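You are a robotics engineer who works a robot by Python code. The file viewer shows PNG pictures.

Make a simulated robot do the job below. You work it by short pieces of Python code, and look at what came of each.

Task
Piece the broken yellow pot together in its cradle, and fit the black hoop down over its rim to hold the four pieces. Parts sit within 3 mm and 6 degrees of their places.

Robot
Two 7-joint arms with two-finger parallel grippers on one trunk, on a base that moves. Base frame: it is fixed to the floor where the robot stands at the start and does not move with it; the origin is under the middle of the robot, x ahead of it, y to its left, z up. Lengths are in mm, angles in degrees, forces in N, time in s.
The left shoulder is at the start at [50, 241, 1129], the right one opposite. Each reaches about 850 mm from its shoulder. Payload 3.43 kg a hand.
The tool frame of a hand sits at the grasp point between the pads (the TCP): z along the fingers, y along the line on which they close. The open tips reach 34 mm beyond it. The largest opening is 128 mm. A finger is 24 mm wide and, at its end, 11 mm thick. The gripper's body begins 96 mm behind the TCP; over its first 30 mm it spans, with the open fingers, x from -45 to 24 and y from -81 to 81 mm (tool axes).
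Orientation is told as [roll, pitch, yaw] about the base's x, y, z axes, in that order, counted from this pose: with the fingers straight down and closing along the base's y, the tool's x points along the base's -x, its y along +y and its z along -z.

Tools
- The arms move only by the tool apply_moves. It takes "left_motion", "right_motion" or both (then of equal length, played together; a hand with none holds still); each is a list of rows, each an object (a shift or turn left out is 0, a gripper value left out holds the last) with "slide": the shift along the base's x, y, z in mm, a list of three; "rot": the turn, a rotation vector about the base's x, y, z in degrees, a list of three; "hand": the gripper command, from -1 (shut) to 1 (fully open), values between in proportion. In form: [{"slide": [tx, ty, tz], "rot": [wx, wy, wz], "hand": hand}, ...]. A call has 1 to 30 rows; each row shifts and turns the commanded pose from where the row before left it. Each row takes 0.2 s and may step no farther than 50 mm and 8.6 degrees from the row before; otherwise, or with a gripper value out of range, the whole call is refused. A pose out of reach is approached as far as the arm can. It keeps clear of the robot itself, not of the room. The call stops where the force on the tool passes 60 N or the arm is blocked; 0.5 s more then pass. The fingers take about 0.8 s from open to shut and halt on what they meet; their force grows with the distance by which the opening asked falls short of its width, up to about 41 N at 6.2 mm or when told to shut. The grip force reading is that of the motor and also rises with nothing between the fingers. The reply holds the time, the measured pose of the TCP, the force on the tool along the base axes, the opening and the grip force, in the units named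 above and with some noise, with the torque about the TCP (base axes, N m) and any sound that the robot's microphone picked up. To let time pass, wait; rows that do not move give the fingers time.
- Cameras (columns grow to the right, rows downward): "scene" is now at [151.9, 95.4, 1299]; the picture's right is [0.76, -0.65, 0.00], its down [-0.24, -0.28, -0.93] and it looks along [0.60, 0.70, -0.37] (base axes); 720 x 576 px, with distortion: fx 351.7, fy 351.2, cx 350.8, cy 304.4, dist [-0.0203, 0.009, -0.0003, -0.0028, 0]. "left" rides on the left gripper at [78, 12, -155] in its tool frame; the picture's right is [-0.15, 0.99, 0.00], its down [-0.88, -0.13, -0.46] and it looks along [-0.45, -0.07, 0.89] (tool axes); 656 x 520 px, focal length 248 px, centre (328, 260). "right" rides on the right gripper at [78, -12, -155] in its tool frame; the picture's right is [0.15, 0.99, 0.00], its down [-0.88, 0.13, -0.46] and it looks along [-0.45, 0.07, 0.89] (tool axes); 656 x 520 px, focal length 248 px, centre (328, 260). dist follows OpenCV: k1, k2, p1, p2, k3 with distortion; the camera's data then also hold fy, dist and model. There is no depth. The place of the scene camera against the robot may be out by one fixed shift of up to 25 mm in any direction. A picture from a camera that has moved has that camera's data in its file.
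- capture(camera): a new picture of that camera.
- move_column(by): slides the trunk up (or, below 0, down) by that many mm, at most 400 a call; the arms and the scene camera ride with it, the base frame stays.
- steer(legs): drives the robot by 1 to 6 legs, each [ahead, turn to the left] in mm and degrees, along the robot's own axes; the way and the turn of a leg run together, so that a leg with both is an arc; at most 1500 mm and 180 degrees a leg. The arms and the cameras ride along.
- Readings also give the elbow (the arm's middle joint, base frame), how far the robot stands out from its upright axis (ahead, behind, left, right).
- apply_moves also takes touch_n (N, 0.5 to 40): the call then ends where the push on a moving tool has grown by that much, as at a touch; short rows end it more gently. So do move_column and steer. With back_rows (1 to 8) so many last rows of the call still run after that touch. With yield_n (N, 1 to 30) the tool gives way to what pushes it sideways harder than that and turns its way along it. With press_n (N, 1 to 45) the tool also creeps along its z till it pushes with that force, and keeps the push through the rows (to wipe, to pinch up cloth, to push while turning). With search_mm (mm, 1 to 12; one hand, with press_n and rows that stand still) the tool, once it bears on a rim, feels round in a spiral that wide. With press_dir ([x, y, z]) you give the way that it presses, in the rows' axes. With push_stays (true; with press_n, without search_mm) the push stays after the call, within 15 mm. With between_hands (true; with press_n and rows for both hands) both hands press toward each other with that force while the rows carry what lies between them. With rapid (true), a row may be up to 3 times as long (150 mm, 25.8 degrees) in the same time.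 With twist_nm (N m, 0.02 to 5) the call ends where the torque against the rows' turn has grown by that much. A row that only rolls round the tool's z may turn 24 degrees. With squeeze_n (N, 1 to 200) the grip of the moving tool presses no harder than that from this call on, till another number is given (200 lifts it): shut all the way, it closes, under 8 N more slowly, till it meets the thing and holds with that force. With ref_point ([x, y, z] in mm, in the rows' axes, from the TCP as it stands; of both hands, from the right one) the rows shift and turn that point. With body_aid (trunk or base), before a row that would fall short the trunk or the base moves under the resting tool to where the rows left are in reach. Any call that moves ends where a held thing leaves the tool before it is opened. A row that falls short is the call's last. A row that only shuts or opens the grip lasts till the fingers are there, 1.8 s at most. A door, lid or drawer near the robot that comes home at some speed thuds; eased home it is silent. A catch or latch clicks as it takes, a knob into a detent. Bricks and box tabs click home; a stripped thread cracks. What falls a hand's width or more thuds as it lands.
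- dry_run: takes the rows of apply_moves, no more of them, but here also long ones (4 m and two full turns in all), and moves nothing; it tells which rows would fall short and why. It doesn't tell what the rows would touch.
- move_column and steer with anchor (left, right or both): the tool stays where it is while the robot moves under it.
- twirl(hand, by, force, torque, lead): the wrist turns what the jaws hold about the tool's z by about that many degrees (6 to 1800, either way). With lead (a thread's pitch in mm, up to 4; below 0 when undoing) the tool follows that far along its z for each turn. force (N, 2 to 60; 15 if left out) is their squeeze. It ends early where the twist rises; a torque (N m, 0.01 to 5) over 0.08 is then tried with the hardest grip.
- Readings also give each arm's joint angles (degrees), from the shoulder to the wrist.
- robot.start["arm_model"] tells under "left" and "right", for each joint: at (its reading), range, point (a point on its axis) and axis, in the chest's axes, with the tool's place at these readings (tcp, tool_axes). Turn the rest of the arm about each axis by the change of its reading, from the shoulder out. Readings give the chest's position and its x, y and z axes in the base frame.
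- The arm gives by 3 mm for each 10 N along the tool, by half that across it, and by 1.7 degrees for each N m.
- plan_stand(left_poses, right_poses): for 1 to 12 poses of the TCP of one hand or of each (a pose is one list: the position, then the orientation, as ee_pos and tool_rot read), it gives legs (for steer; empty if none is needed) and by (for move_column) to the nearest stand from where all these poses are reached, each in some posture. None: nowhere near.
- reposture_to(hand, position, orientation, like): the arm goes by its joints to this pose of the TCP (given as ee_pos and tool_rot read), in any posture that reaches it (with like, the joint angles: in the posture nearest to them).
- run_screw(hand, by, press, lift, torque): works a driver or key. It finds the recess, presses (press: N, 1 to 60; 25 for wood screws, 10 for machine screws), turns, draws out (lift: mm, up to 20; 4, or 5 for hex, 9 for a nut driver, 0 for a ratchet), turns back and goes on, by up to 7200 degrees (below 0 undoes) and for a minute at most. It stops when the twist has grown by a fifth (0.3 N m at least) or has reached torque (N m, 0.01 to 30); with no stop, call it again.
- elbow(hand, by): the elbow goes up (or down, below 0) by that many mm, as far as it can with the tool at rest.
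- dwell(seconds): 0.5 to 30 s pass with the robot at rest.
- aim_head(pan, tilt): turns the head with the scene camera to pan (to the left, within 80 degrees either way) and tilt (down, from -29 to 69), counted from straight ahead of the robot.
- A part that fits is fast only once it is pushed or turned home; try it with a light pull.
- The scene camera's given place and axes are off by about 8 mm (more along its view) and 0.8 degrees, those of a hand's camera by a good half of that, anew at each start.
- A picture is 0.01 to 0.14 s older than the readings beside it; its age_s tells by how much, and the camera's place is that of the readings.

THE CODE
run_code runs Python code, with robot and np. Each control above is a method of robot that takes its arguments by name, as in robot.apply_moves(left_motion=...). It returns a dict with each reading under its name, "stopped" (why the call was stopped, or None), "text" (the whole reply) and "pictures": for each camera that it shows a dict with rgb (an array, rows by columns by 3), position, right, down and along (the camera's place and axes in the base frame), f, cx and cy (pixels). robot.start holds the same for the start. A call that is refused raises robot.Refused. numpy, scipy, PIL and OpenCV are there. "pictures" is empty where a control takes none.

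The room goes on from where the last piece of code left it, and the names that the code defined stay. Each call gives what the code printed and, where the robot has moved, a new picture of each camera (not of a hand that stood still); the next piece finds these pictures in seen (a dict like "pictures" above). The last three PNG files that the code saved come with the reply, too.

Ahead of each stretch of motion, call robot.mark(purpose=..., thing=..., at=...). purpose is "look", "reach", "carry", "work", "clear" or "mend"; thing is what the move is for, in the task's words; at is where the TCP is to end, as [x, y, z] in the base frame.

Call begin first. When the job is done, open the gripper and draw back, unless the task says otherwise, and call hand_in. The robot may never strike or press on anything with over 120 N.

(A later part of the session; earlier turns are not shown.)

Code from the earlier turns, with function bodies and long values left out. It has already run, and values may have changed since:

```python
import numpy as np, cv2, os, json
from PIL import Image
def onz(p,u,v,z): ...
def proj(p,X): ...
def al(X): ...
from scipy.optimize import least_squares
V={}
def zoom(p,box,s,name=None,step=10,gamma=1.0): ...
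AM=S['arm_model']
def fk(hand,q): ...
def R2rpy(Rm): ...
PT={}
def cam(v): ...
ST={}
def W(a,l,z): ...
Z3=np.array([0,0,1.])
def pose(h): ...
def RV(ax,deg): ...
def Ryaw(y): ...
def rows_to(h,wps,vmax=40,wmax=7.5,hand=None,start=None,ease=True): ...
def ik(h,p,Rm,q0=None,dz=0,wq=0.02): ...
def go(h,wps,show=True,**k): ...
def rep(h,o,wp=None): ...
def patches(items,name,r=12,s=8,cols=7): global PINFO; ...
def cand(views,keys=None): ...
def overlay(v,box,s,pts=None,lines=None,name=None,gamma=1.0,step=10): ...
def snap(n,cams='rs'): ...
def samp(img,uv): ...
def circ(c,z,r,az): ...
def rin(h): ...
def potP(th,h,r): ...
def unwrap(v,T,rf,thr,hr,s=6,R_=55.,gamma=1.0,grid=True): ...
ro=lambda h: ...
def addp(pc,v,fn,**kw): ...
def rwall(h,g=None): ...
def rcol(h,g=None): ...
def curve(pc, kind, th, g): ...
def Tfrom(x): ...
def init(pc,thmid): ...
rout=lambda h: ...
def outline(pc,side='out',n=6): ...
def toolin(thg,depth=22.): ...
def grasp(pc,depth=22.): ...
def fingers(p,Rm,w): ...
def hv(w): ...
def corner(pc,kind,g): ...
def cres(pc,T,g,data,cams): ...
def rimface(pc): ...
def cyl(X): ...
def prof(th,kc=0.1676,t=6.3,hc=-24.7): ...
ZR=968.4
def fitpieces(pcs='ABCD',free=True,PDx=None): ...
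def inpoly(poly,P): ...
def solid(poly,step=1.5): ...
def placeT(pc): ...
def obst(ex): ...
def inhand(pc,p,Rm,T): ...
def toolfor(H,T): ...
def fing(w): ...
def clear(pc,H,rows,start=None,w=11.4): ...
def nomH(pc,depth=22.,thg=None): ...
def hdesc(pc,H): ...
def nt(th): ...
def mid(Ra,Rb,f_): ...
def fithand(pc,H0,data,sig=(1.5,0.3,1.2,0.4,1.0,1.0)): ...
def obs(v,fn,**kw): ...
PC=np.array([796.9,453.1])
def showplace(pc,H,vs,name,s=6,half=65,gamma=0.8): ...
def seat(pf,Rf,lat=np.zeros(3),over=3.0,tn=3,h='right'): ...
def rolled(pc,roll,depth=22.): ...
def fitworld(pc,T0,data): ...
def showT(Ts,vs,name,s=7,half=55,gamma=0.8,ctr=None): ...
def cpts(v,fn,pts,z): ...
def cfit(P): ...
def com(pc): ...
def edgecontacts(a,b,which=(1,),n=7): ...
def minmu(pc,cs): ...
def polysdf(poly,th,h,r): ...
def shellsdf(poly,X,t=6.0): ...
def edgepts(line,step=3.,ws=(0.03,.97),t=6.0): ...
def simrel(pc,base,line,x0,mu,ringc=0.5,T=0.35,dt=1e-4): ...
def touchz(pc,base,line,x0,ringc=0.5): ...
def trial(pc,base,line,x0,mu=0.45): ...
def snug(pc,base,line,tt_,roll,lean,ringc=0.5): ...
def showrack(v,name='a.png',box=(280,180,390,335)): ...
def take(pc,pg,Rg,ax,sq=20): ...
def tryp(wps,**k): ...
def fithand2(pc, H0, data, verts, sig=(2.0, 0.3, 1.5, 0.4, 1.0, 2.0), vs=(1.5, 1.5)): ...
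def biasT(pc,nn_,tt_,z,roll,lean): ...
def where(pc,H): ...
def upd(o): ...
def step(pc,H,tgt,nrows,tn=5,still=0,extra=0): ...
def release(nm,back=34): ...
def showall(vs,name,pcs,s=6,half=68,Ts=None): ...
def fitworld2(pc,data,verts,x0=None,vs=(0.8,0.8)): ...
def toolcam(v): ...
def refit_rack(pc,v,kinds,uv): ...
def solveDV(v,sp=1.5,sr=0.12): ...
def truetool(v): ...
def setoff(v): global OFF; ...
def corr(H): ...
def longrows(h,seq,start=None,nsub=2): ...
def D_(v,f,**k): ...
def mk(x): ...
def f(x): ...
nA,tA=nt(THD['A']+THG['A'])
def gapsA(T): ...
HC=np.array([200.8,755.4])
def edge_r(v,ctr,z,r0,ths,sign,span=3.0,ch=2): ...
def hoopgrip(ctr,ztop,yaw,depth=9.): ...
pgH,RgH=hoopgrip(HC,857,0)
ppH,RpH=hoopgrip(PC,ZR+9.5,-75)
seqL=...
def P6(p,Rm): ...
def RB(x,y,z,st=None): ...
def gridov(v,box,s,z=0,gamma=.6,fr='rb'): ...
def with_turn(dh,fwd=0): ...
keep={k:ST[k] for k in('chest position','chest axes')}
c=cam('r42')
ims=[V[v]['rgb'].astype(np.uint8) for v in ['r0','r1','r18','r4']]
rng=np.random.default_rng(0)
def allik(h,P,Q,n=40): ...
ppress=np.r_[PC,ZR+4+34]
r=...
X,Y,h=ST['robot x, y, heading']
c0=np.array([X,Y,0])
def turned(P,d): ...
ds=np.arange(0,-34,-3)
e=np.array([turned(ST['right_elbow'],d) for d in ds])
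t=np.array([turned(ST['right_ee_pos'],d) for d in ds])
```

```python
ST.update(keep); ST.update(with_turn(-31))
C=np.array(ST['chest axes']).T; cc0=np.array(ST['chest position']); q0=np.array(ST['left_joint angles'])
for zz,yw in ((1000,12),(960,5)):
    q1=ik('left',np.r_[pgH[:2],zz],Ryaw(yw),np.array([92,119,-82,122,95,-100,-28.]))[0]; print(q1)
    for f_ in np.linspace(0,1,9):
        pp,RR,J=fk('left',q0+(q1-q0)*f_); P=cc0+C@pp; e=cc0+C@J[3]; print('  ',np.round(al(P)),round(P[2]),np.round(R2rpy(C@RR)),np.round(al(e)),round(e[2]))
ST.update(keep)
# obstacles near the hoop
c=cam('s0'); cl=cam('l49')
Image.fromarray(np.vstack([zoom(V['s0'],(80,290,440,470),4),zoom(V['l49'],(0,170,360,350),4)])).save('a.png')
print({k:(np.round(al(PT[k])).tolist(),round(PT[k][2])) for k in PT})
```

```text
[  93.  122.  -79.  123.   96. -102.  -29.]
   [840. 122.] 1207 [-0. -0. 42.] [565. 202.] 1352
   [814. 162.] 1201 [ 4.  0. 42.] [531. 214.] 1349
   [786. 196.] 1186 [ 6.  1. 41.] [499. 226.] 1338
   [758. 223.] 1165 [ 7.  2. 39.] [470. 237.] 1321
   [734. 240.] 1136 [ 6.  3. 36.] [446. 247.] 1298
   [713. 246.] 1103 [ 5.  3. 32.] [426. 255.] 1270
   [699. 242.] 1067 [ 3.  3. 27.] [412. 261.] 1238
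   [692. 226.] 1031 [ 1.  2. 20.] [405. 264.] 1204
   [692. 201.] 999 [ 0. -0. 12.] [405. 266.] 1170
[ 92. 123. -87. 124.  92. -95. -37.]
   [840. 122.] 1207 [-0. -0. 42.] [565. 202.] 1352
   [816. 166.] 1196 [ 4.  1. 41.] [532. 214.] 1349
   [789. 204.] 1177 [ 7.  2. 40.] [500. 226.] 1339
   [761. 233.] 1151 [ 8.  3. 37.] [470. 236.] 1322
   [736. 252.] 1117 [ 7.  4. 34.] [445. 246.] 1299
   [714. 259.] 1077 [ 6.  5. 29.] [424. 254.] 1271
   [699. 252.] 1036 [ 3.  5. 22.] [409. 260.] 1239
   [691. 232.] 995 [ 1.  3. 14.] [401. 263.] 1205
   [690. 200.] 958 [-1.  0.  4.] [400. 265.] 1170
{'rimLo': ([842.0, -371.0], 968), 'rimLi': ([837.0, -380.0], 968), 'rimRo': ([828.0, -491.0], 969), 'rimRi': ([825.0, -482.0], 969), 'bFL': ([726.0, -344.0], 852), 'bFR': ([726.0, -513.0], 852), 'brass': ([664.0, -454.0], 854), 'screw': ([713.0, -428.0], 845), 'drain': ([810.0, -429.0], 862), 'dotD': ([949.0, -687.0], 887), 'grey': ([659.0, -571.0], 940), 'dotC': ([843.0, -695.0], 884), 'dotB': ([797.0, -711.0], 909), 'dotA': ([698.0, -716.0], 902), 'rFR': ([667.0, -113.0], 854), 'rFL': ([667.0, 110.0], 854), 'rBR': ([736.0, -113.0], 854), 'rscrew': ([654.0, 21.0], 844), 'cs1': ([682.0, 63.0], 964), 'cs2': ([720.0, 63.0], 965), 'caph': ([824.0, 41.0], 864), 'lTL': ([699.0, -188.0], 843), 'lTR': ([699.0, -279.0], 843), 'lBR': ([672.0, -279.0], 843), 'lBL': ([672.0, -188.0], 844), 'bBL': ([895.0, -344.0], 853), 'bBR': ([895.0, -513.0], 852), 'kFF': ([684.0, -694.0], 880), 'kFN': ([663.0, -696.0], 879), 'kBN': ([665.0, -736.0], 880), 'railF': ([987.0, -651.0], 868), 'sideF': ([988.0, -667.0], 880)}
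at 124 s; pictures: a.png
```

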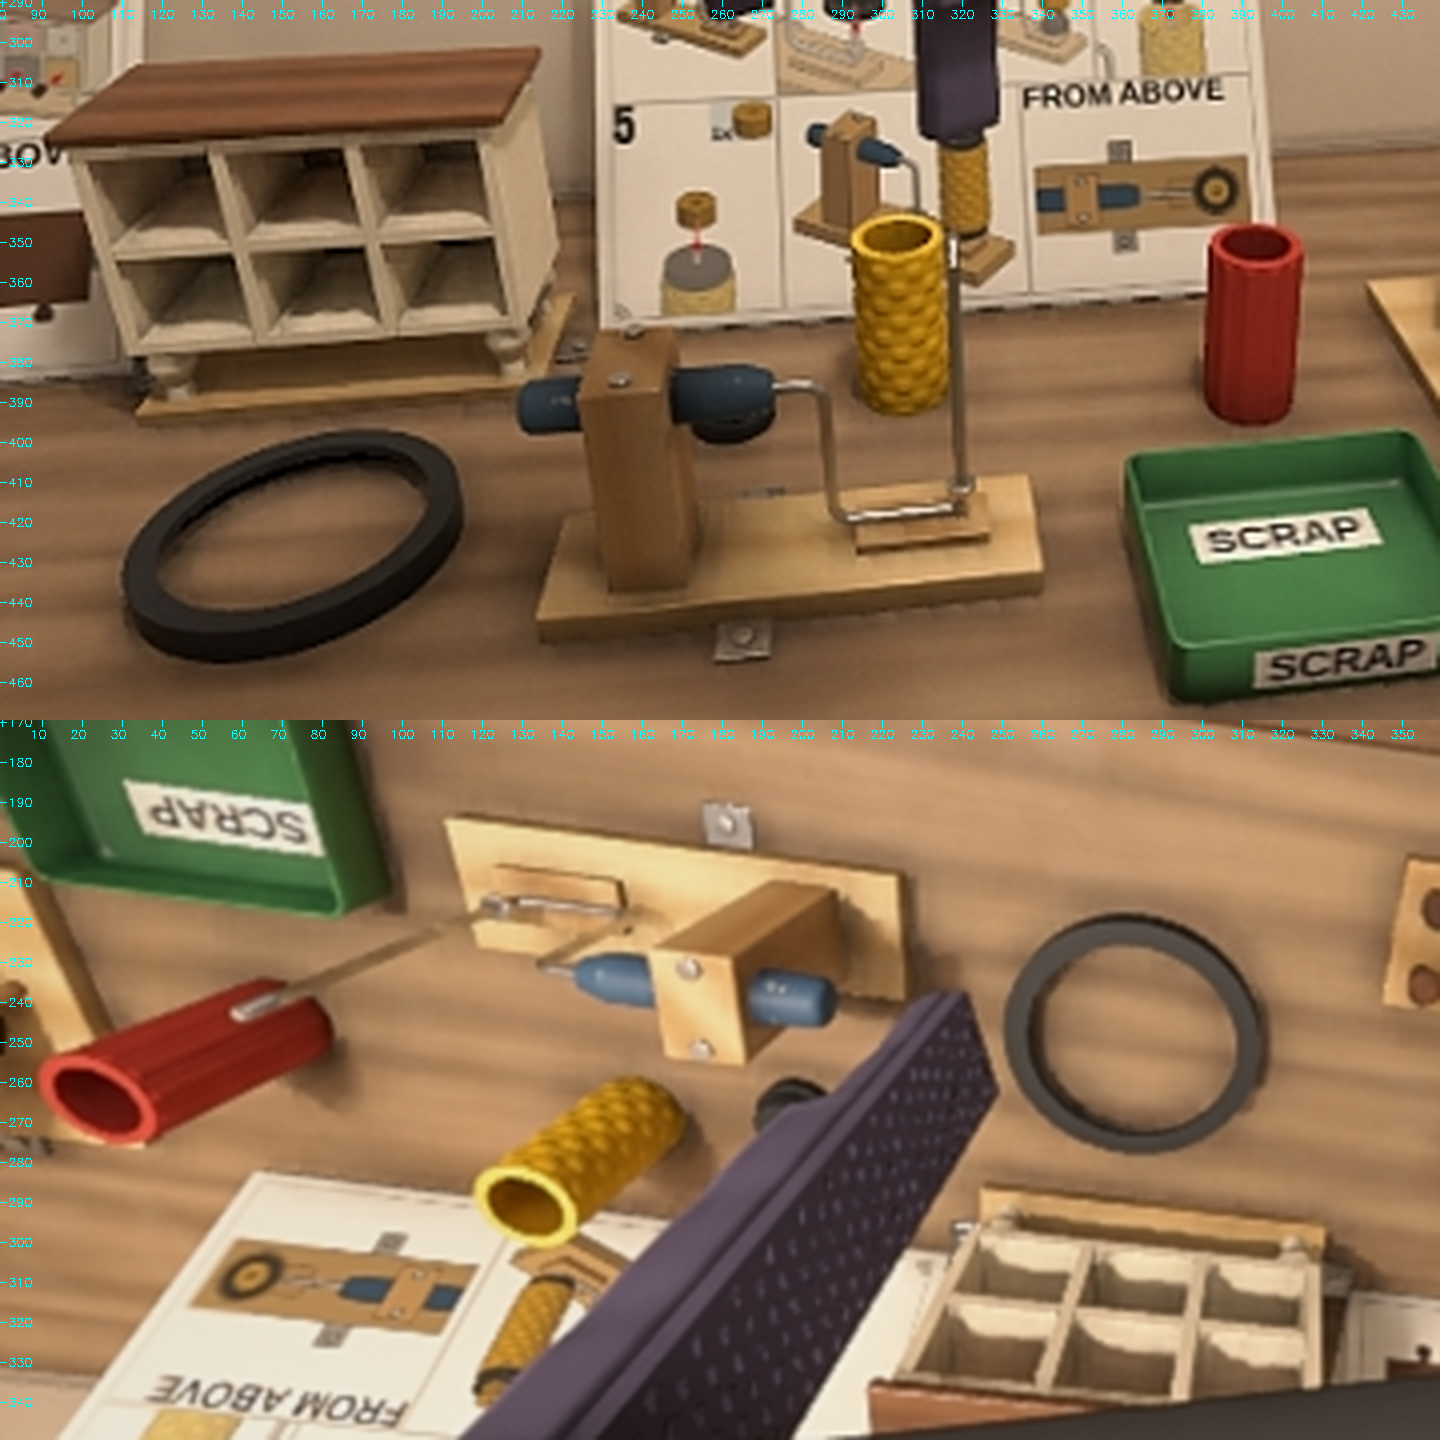

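```python
p0,R0_=pose('right'); pr=p0+np.array([0,0,50.])+10*nA
robot.mark(purpose="clear",thing="pot",at=[float(x) for x in pr])
rows=rows_to('right',[(pr,R0_)],vmax=25,hand=(hv(30),1.0)); r=robot.dry_run(right_motion=rows)['text']; print(r)
assert r.startswith('every')
o=upd(robot.apply_moves(right_motion=rows)); rep('right',o); snap(50)
robot.mark(purpose="reach",thing="black hoop",at=[float(x) for x in pgH])
o=upd(robot.steer(legs=[[0,-31]])); print(o['text'])
```

```text
every row is in reach
t=124.9 stop=None pos=[ 781.4  376.6 1072. ] rpy=[8.9, 1.3, -13.7] F=[-0.5, -0.3, 0.1] T=[-0.01, 0.0, -0.01] w=127.9 g=0.0 q=[-37.2, 101.1, 66.3, 136.8, -69.3, 96.0, -35.1] chest=[410.5, 168.9, 1173.8]
  | right joints allow a turn about the tool's z of: [210.0, -130.0]
t: 126.9
left_ee_pos: [342.1, 771.9, 1207.9]
left_tool_rot: [0.0, 0.0, 42.9]
left_contact_force: [0.1, 0.6, 0.3]
left_ft_torque: [-0.01, -0.01, -0.02]
left_width: 128.1
left_gripper_force: 0.1
left_joint angles: [-1.5, 124.1, 16.6, 84.0, 123.8, -105.6, 4.3]
left_elbow: [127.7, 579.0, 1353.1]
right_ee_pos: [836.4, 159.7, 1070.7]
right_tool_rot: [9.0, 1.2, -44.2]
right_contact_force: [-0.1, -0.3, 0.2]
right_ft_torque: [0.01, -0.01, 0.0]
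right_width: 127.9
right_gripper_force: 0.2
right_joint angles: [-37.1, 101.0, 66.1, 136.9, -69.3, 96.0, -35.1]
right_elbow: [855.9, -158.6, 1230.8]
trunk travel left (down, up): [-346.0, 55.0]
robot x, y, heading: [409.0, 168.4, 43.1]
stands out: [405.0, 280.0, 571.0, 606.0]
chest position: [410.3, 169.0, 1173.8]
chest axes: [[0.7329, 0.6803, 0.0001], [-0.6803, 0.7329, -0.0003], [-0.0002, 0.0002, 1.0]]
head pan, tilt: [-48.0, 41.9]
at 127 s; pictures: scene, right, left
```

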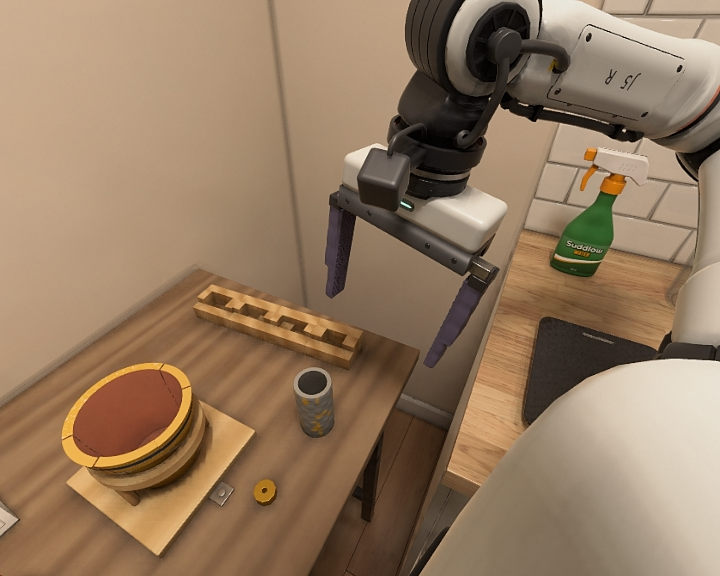

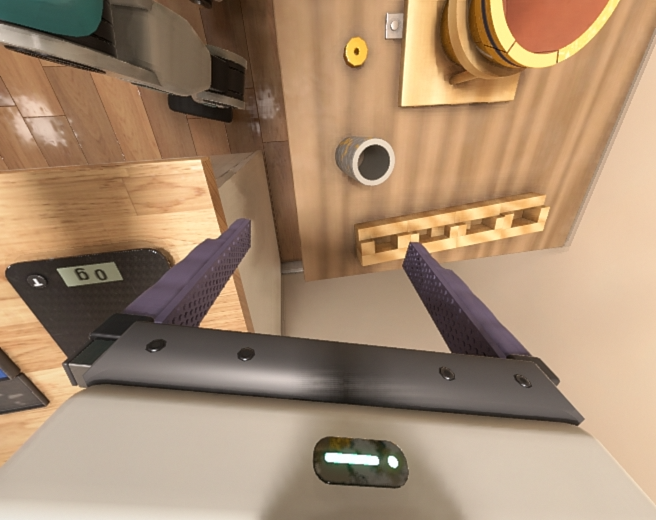

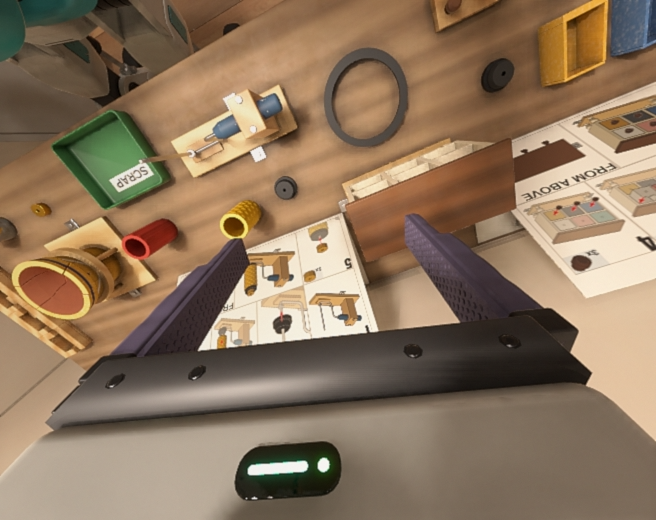

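```python
snap(51,'lrs')
patches(cand(['l51'],['rFR','rFL','rBR','rscrew','cs1','cs2','caph','bFL','bFR','brass','screw','lTL','lTR','lBL']),'b.png',r=8,s=12)
az=np.arange(0,361,4.)
def showhoop(vs,ctr,ztop,name,s=8,half=55,Rm=None,gamma=.55,ro=71,ri=58.3):
    ims=[]
    for v in vs:
        c=proj(cam(v),np.r_[ctr,ztop])[0].astype(int); box=(int(c[0]-half),int(c[1]-half),int(c[0]+half),int(c[1]+half)); print(v,box)
        ln=[circ(ctr,ztop,ro,az),circ(ctr,ztop,ri,az),(circ(ctr,ztop-15.5,ro,az),(255,0,255))]
        ims.append(np.vstack([zoom(V[v],box,s,gamma=gamma),overlay(v,box,s,lines=ln,gamma=gamma)]))
    Image.fromarray(np.hstack(ims)).save(name)
showhoop(['l51','l49'],HC,857,'a.png',s=7)
```

```text
l51 (309, 45, 419, 155)
l49 (227, 195, 337, 305)
at 127 s; pictures: b.png, a.png
```

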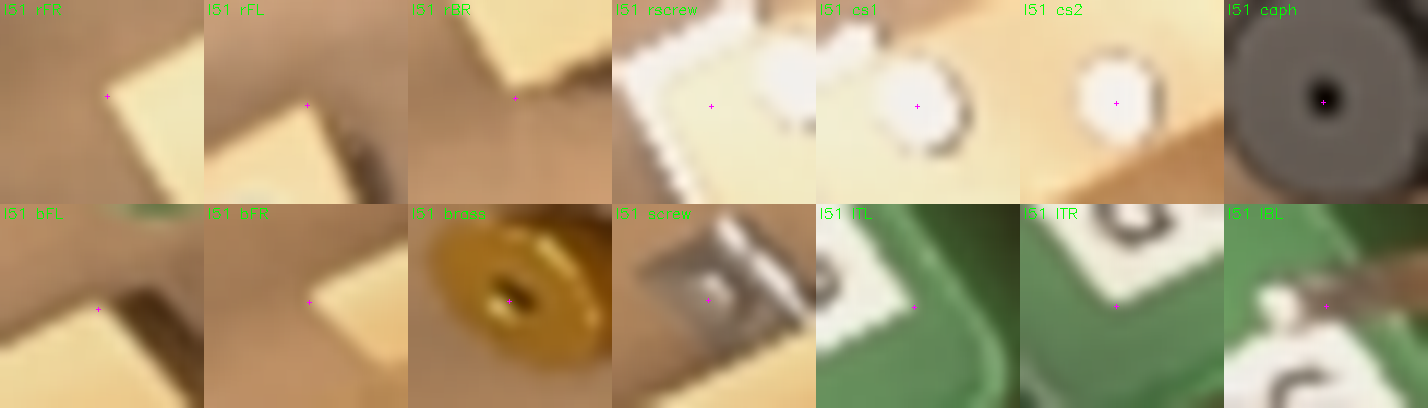

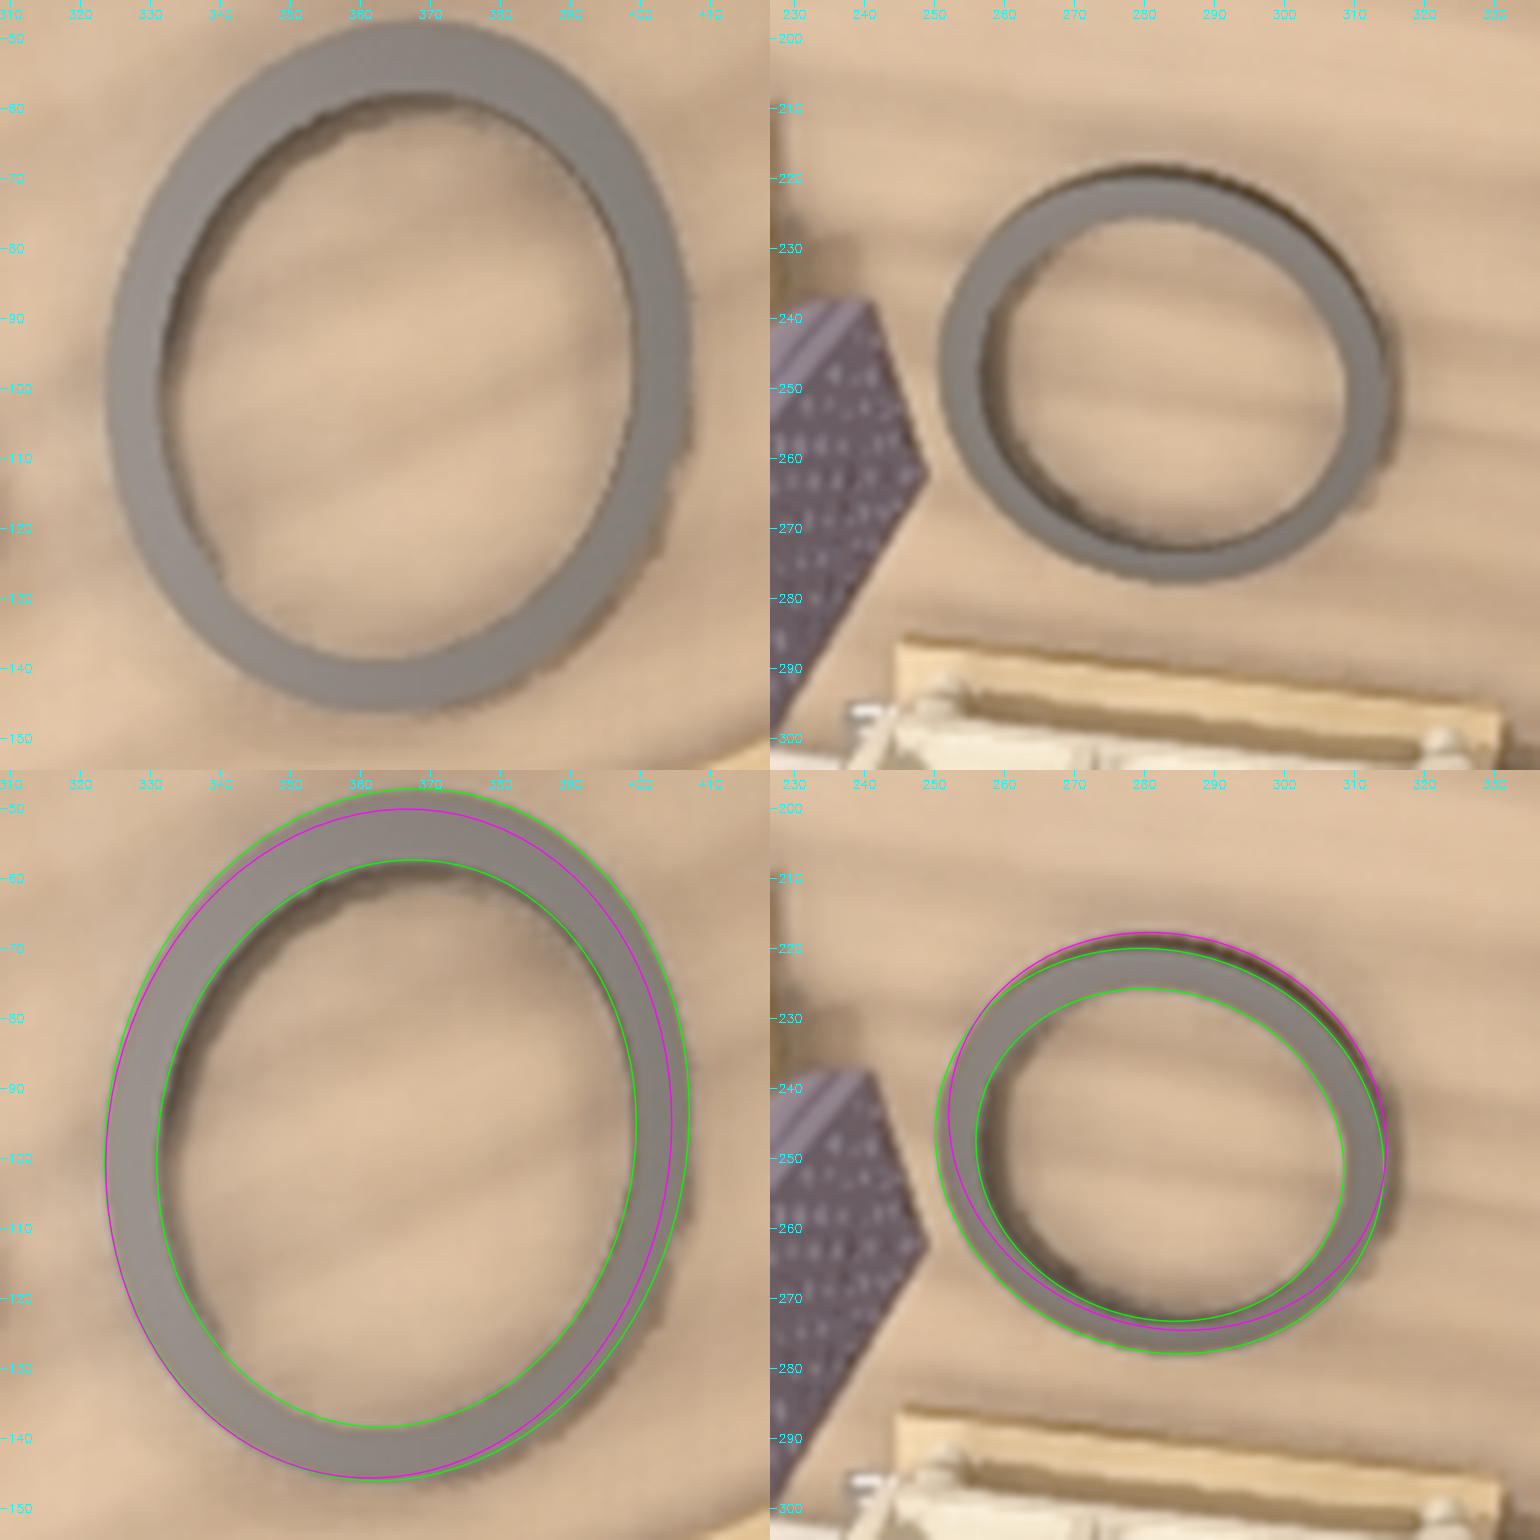

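```python
pp=np.r_[pgH[:2],1000.]
ql=ik('left',pp,Ryaw(12),np.array([95,120,-81,122,95,-102,-28.])); print(ql)
o=upd(robot.reposture_to(hand='left',position=[float(x) for x in pp],orientation=[0,0,12.],like=[float(x) for x in ql[0]])); rep('left',o,(pp,Ryaw(12))); print(ST['left_elbow'],al(np.array(ST['left_elbow'])))
snap(52,'l'); showhoop(['l52'],HC,857,'a.png',s=5,half=85)
print(robot.dry_run(left_motion=longrows('left',seqL[1:]+[(ppress+[0,0,10],RpH),(ppress,RpH)]))['text'])
```

```text
(array([  95.,  120.,  -80.,  123.,   96., -103.,  -28.]), 0.0, array([  -8.,  488., 1165.]))
t=130.5 stop=None pos=[200.9 690.9 999.6] rpy=[0.2, 0.0, 12.1] F=[-1.2, -0.1, -0.8] T=[0.0, 0.01, 0.01] w=128.1 g=0.0 q=[89.8, 121.3, -77.2, 122.6, 96.8, -100.4, -28.9] chest=[411.7, 167.1, 1172.0] err=[ 0.1 -0.5 -0.4] [0.196 0.042 0.1  ]
[-8.1, 483.6, 1179.3] [403.512 266.67 ]
l52 (293, 123, 463, 293)
left hand would fall short: row 11, 12, 13, 14, 15, 16, 17, 18 (row 11: joint 1, 2 at its end (1 is at the shoulder); short by 47.0 mm and 5.0 degrees; another posture of the arm reaches the last pose; with body_aid the robot looks for a place from which the rows are in reach)
at 130 s; pictures: scene, left, a.png
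```

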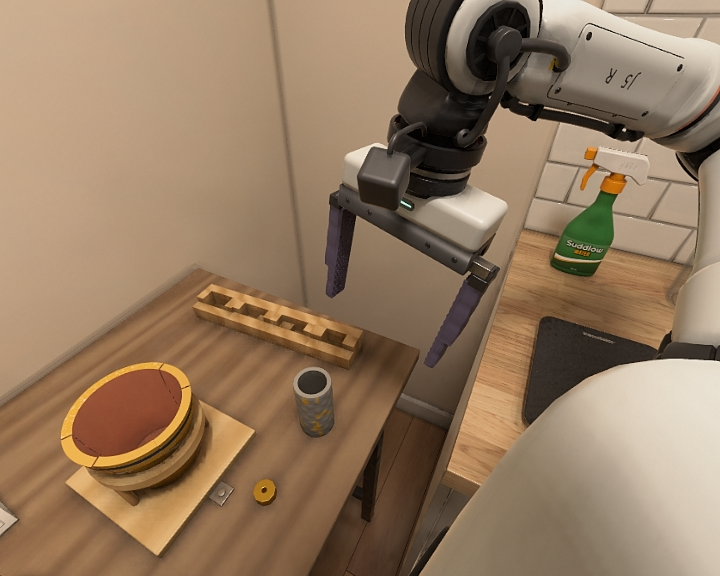

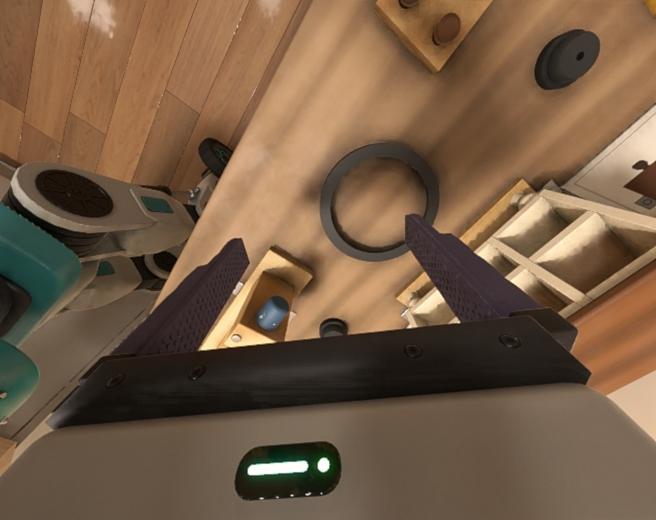

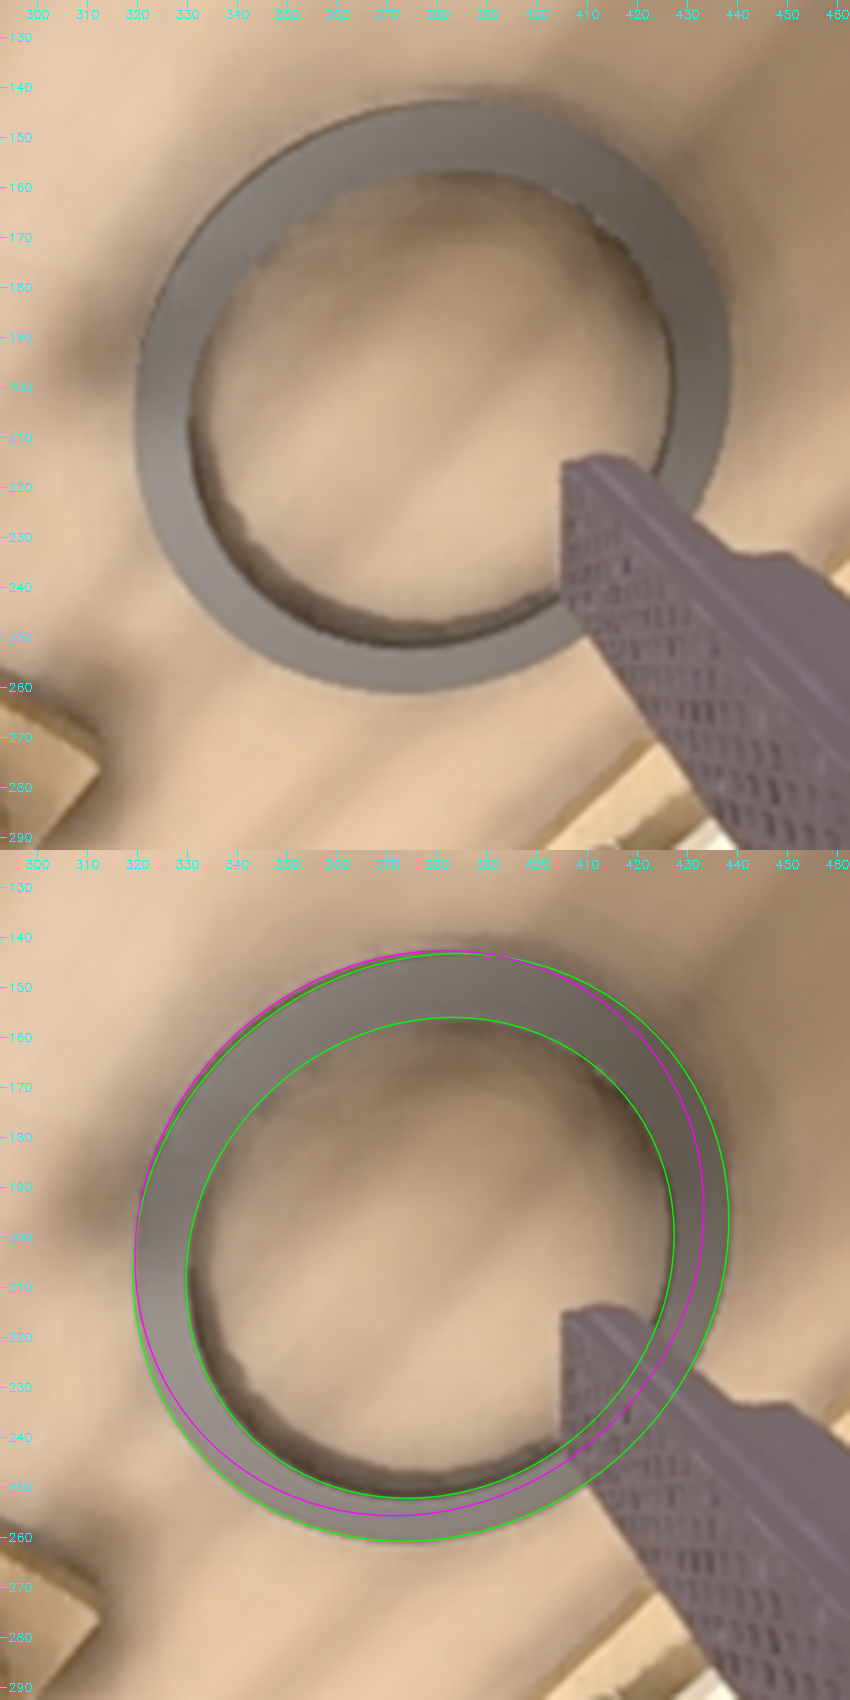

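```python
def hp(a,l,zt,yaw): return hoopgrip(W(a,l,0)[:2],zt-25,yaw)   # by hoop centre and TCP height
def tryL(seq,nsub=2,pre=None):
    pre=[(pgH+[0,0,40],RgH),(pgH,RgH)] if pre is None else pre
    t=robot.dry_run(left_motion=longrows('left',pre+seq,nsub=nsub))['text']; return t[:230]
end=[(ppH+[0,0,35],RpH),(ppH,RpH),(ppress+[0,0,10],RpH)]
for zt in (1040,1062):
  for am in (780,805,830):
    seq=[hp(745,230,990,-2),hp(am-25,80,zt,-25),hp(am,-75,zt,-48),hp(am,-250,zt,-65)]+end
    print(zt,am,tryL(seq))
```

```text
1040 780 every row is in reach
1040 805 every row is in reach
1040 830 every row is in reach
1062 780 every row is in reach
1062 805 every row is in reach
1062 830 every row is in reach
at 130 s; pictures: scene
```

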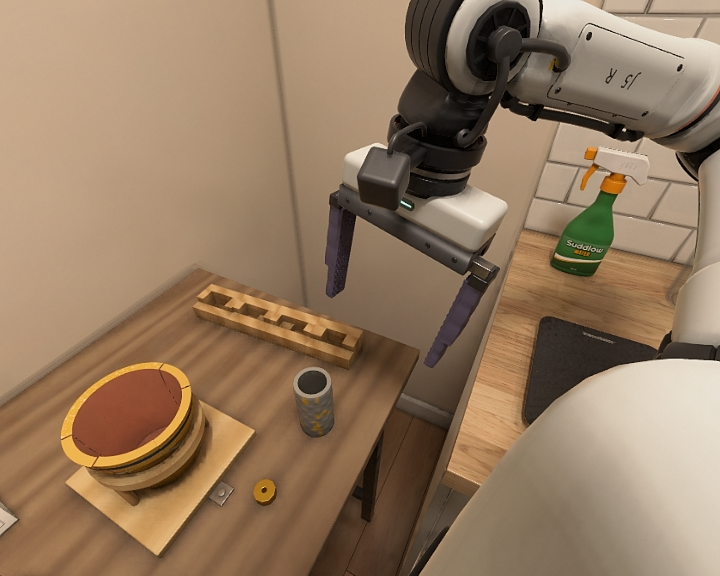

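```python
robot.mark(purpose="reach",thing="black hoop",at=[float(x) for x in pgH])
o=go('left',[(pgH+[0,0,26],RgH)],vmax=24,hand=(0.6,hv(32))); snap(53,'l'); showhoop(['l53'],HC,857,'a.png',s=4.5,half=100)
```

```text
t=132.0 stop=None pos=[200.5 690.5 906.6] rpy=[-0.1, -0.1, 0.0] F=[-0.8, -0.4, -0.1] T=[-0.01, 0.0, 0.02] w=32.1 g=0.0 q=[86.6, 122.1, -94.6, 123.3, 87.7, -82.7, -41.6] chest=[411.8, 167.0, 1172.5] err=[-0.3 -0.9 -1.4] [-0.1 -0.1 -0. ]
  | left joints allow a turn about the tool's z of: [130.0, -210.0]
l53 (299, 122, 499, 322)
at 132 s; pictures: scene, left, a.png
```

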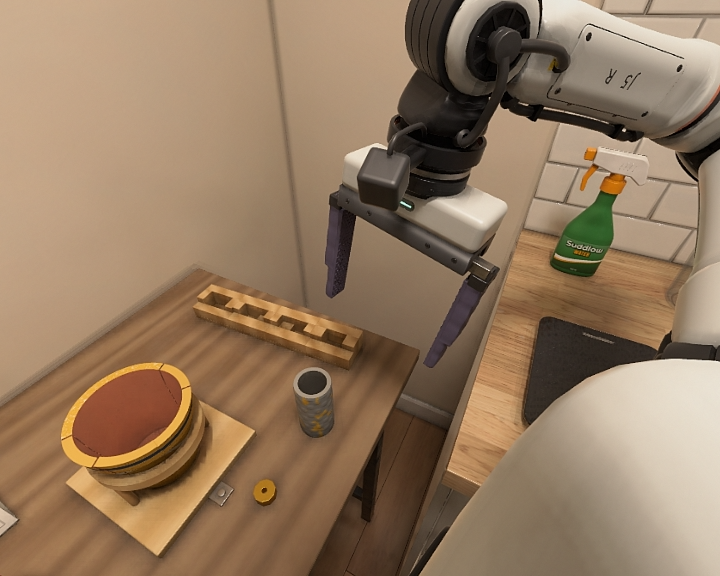

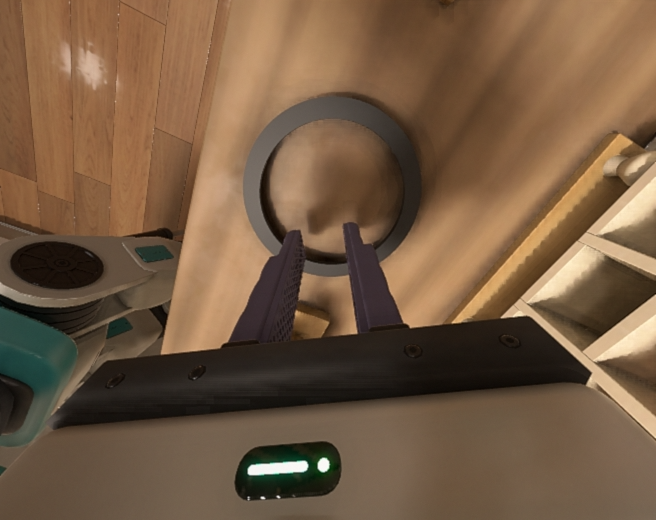

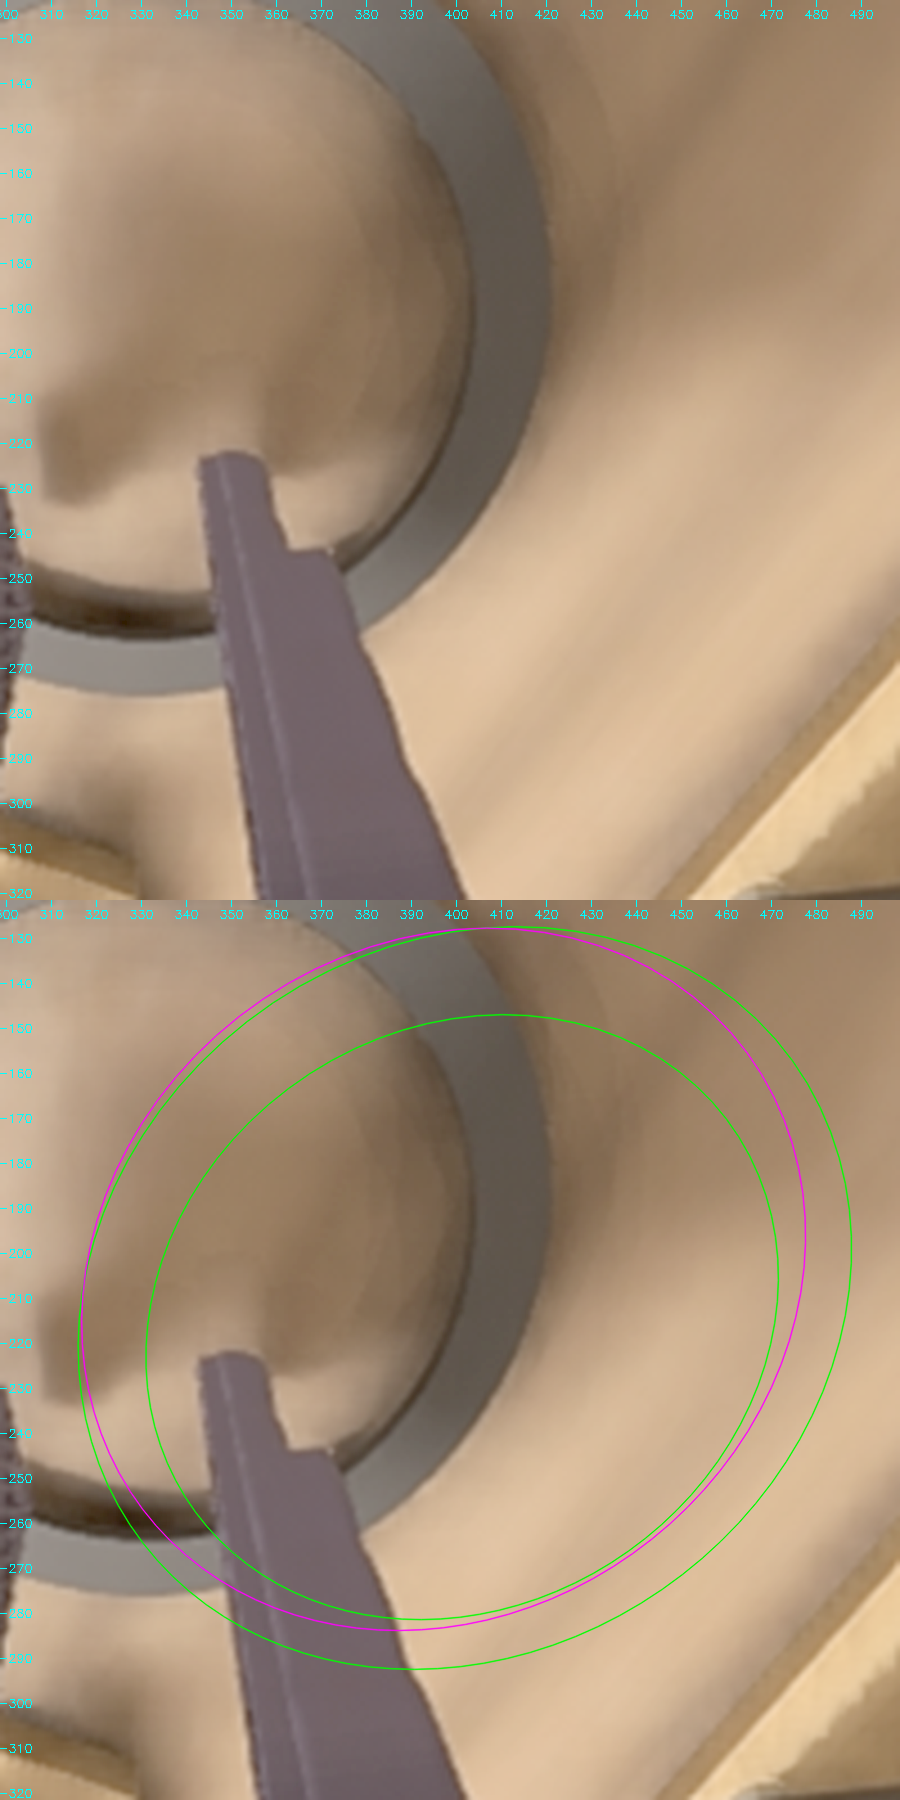

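```python
print(o['text'])
c52=cam('l52'); c53=cam('l53')
marks=np.array([PT['rFL'],onz(c52,527,179,853),onz(c52,397,297,853),onz(c52,438,72,853)])
print([np.round(al(m)) for m in marks], proj(c53,marks).round())
snap(54,'l')
ims=[overlay(v,(0,0,656,400),1.4,lines=[circ(HC,857,71,az),circ(HC,857,58.3,az)],pts=marks,gamma=.8) for v in ['l52','l53','l54']]
Image.fromarray(np.vstack(ims)).save('a.png')
for uv in [(333,92),(244,185),(421,186),(330,276)]: X=onz(c53,*uv,857); print(X.round(1),np.round(al(X)))
print(V['l53'].keys(), V['l53']['given'], V['l53']['position'])
```

```text
t: 132.0
left_ee_pos: [200.5, 690.5, 906.6]
left_tool_rot: [-0.1, -0.1, 0.0]
left_contact_force: [-0.8, -0.4, -0.1]
left_ft_torque: [-0.01, 0.0, 0.02]
left_width: 32.1
left_gripper_force: 0.0
left_joint angles: [86.6, 122.1, -94.6, 123.3, 87.7, -82.7, -41.6]
left_elbow: [-6.9, 480.8, 1180.5]
right_ee_pos: [836.6, 159.3, 1070.5]
right_tool_rot: [9.0, 1.2, -44.2]
right_contact_force: [-0.4, 0.4, 0.3]
right_ft_torque: [-0.04, -0.01, -0.02]
right_width: 127.9
right_gripper_force: 0.0
right_joint angles: [-37.0, 101.0, 66.2, 136.9, -69.3, 96.0, -35.1]
right_elbow: [855.9, -158.6, 1230.8]
left joints allow a turn about the tool's z of: [130.0, -210.0]
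trunk travel left (down, up): [-346.0, 55.0]
robot x, y, heading: [409.0, 168.3, 43.0]
stands out: [386.0, 280.0, 612.0, 606.0]
chest position: [411.8, 167.0, 1172.5]
chest axes: [[0.7332, 0.68, 0.0], [-0.68, 0.7332, 0.0], [0.0, 0.0, 1.0]]
head pan, tilt: [-48.0, 41.9]
[array([667., 110.]), array([863., 364.]), array([857., 154.]), array([704., 372.])] [[266. 300.]
 [629. 132.]
 [447. 329.]
 [459.  -4.]]
[101.5 711.9 857. ] [655. 297.]
[152.  634.3 857. ] [617. 213.]
[172.7 772.2 857. ] [744. 269.]
[244.3 689.7 857. ] [713. 165.]
dict_keys(['position', 'right', 'down', 'along', 'f', 'cx', 'cy', 'age_s', 'rgb', 'o', 'spread', 'st', 'given']) {'position': array([ 122.8,  703.2, 1061.9]), 'right': array([ 0.147,  0.989, -0.002]), 'down': array([ 0.878, -0.13 ,  0.461]), 'along': array([ 0.455, -0.069, -0.888])} [ 122.729  702.772 1062.043]
at 132 s; pictures: a.png
```

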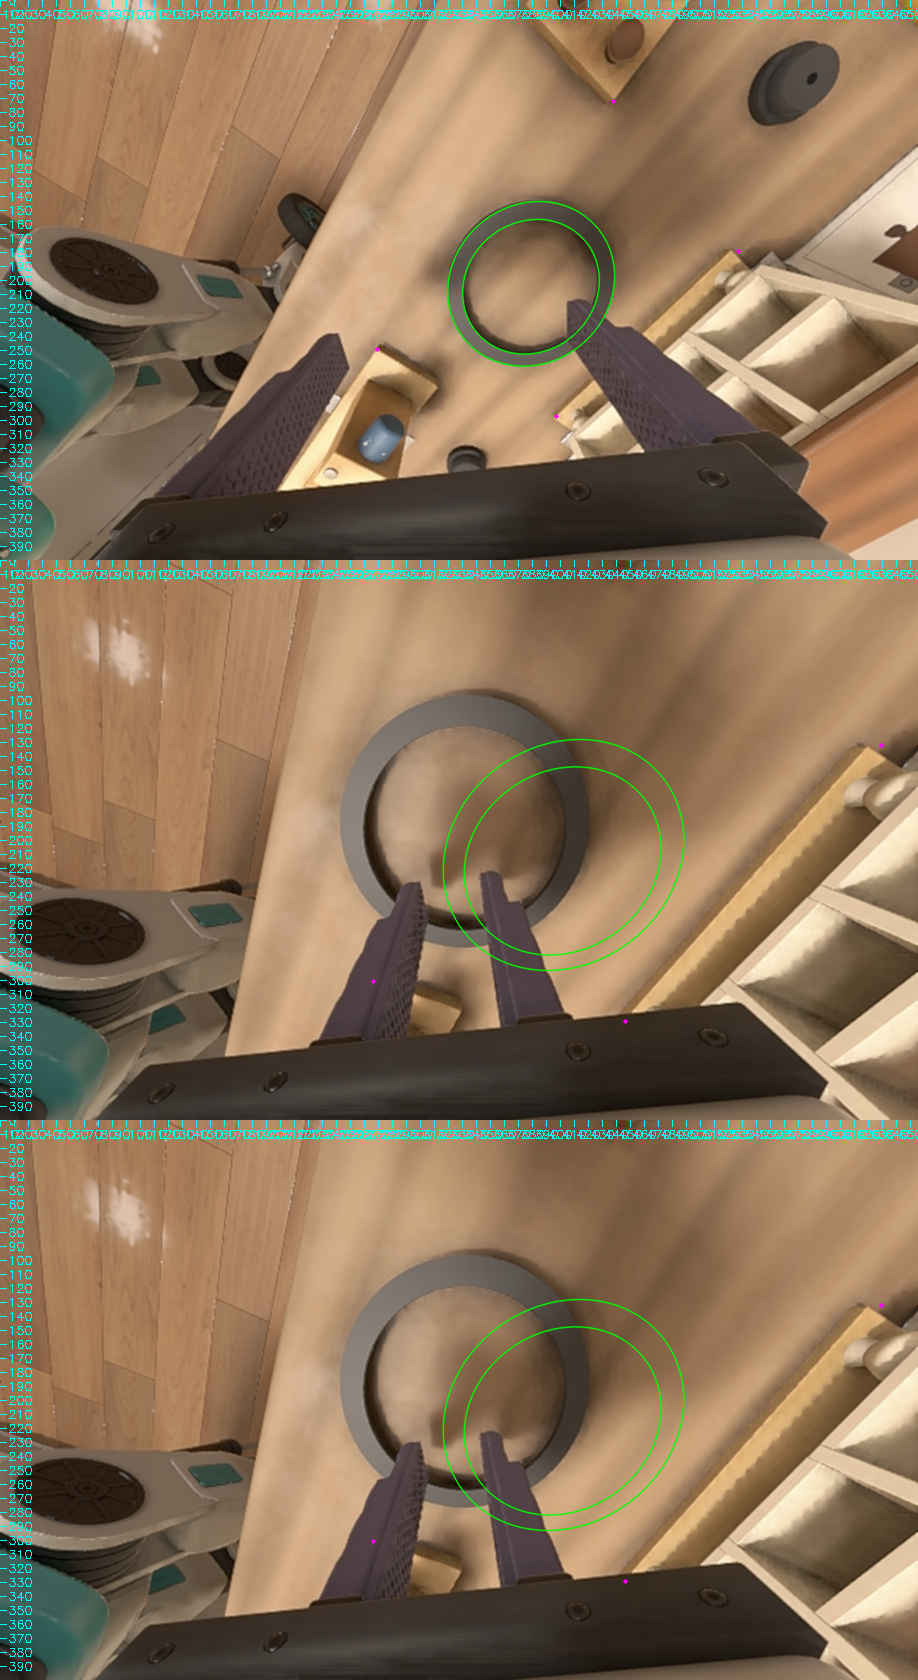

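```python
from scipy.ndimage import map_coordinates, gaussian_filter
def ringedges(v,ctr,Rh,r0,h,ths,sign,span=3.0,f=None,mind=0.0):
    # image points of the strongest edge near a circle (centre ctr, axes Rh), searched along the radius
    c=cam(v); im=c['rgb'].astype(float); g=f(im) if f else (im[...,0]-im[...,2])/(im.sum(2)+30)*300; out=[]
    rs=np.arange(r0-span,r0+span+.01,.05)
    for th in ths:
        X=np.c_[rs*np.cos(np.radians(th)),rs*np.sin(np.radians(th)),0*rs+h]@Rh.T+ctr; uv=proj(c,X)
        d=sign*np.gradient(map_coordinates(g,[uv[:,1],uv[:,0]],order=3))/.05; i=d.argmax()
        if 0<i<len(rs)-1 and d[i]>mind: out.append((th,rs[i],d[i],*uv[i]))
    return np.array(out)
def fitc2(P):
    s=least_squares(lambda x:np.linalg.norm(P-x[:2],axis=1)-x[2],np.r_[P.mean(0),60],loss='soft_l1',f_scale=0.2); return s.x.round(2),np.median(abs(s.fun)).round(2)
I3=np.eye(3); HC2=np.array([172.5,701.])
for it in range(2):
    ths=np.r_[np.arange(25,315,5.)]
    eo=ringedges('l54',np.r_[HC2,857],I3,71,0,ths,+1,span=4); ei=ringedges('l54',np.r_[HC2,857],I3,58.3,0,ths,-1,span=4)
    fo=fitc2(np.array([onz(cam('l54'),u,v,857)[:2] for u,v in eo[:,3:]])); fi=fitc2(np.array([onz(cam('l54'),u,v,857)[:2] for u,v in ei[:,3:]])); print(fo,fi); HC2=fo[0][:2]
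for v in ('l52','l51'):
    ths=np.arange(0,360,5.)
    eo=ringedges(v,np.r_[HC,857],I3,71,0,ths,+1); ei=ringedges(v,np.r_[HC,857],I3,58.3,0,ths,-1)
    print(v,fitc2(np.array([onz(cam(v),u,w,857)[:2] for u,w in eo[:,3:]])),fitc2(np.array([onz(cam(v),u,w,857)[:2] for u,w in ei[:,3:]])))
showhoop(['l54'],HC2,857,'a.png',s=4.5,half=100)
snap(54,'s'); Image.fromarray(np.hstack([zoom(V[v],(50,350,220,500),5) for v in('s51','s54')])).save('b.png')
```

```text
(array([173.34, 700.95,  70.65]), np.float64(0.2)) (array([173.69, 701.23,  57.89]), np.float64(0.17))
(array([173.35, 700.98,  70.69]), np.float64(0.17)) (array([173.64, 701.35,  57.83]), np.float64(0.19))
l52 (array([200.43, 755.75,  70.45]), np.float64(0.3)) (array([200.93, 756.03,  57.95]), np.float64(0.23))
l51 (array([200.94, 756.57,  70.22]), np.float64(0.41)) (array([201.21, 756.94,  58.59]), np.float64(0.2))
l54 (231, 99, 431, 299)
at 132 s; pictures: a.png, b.png
```

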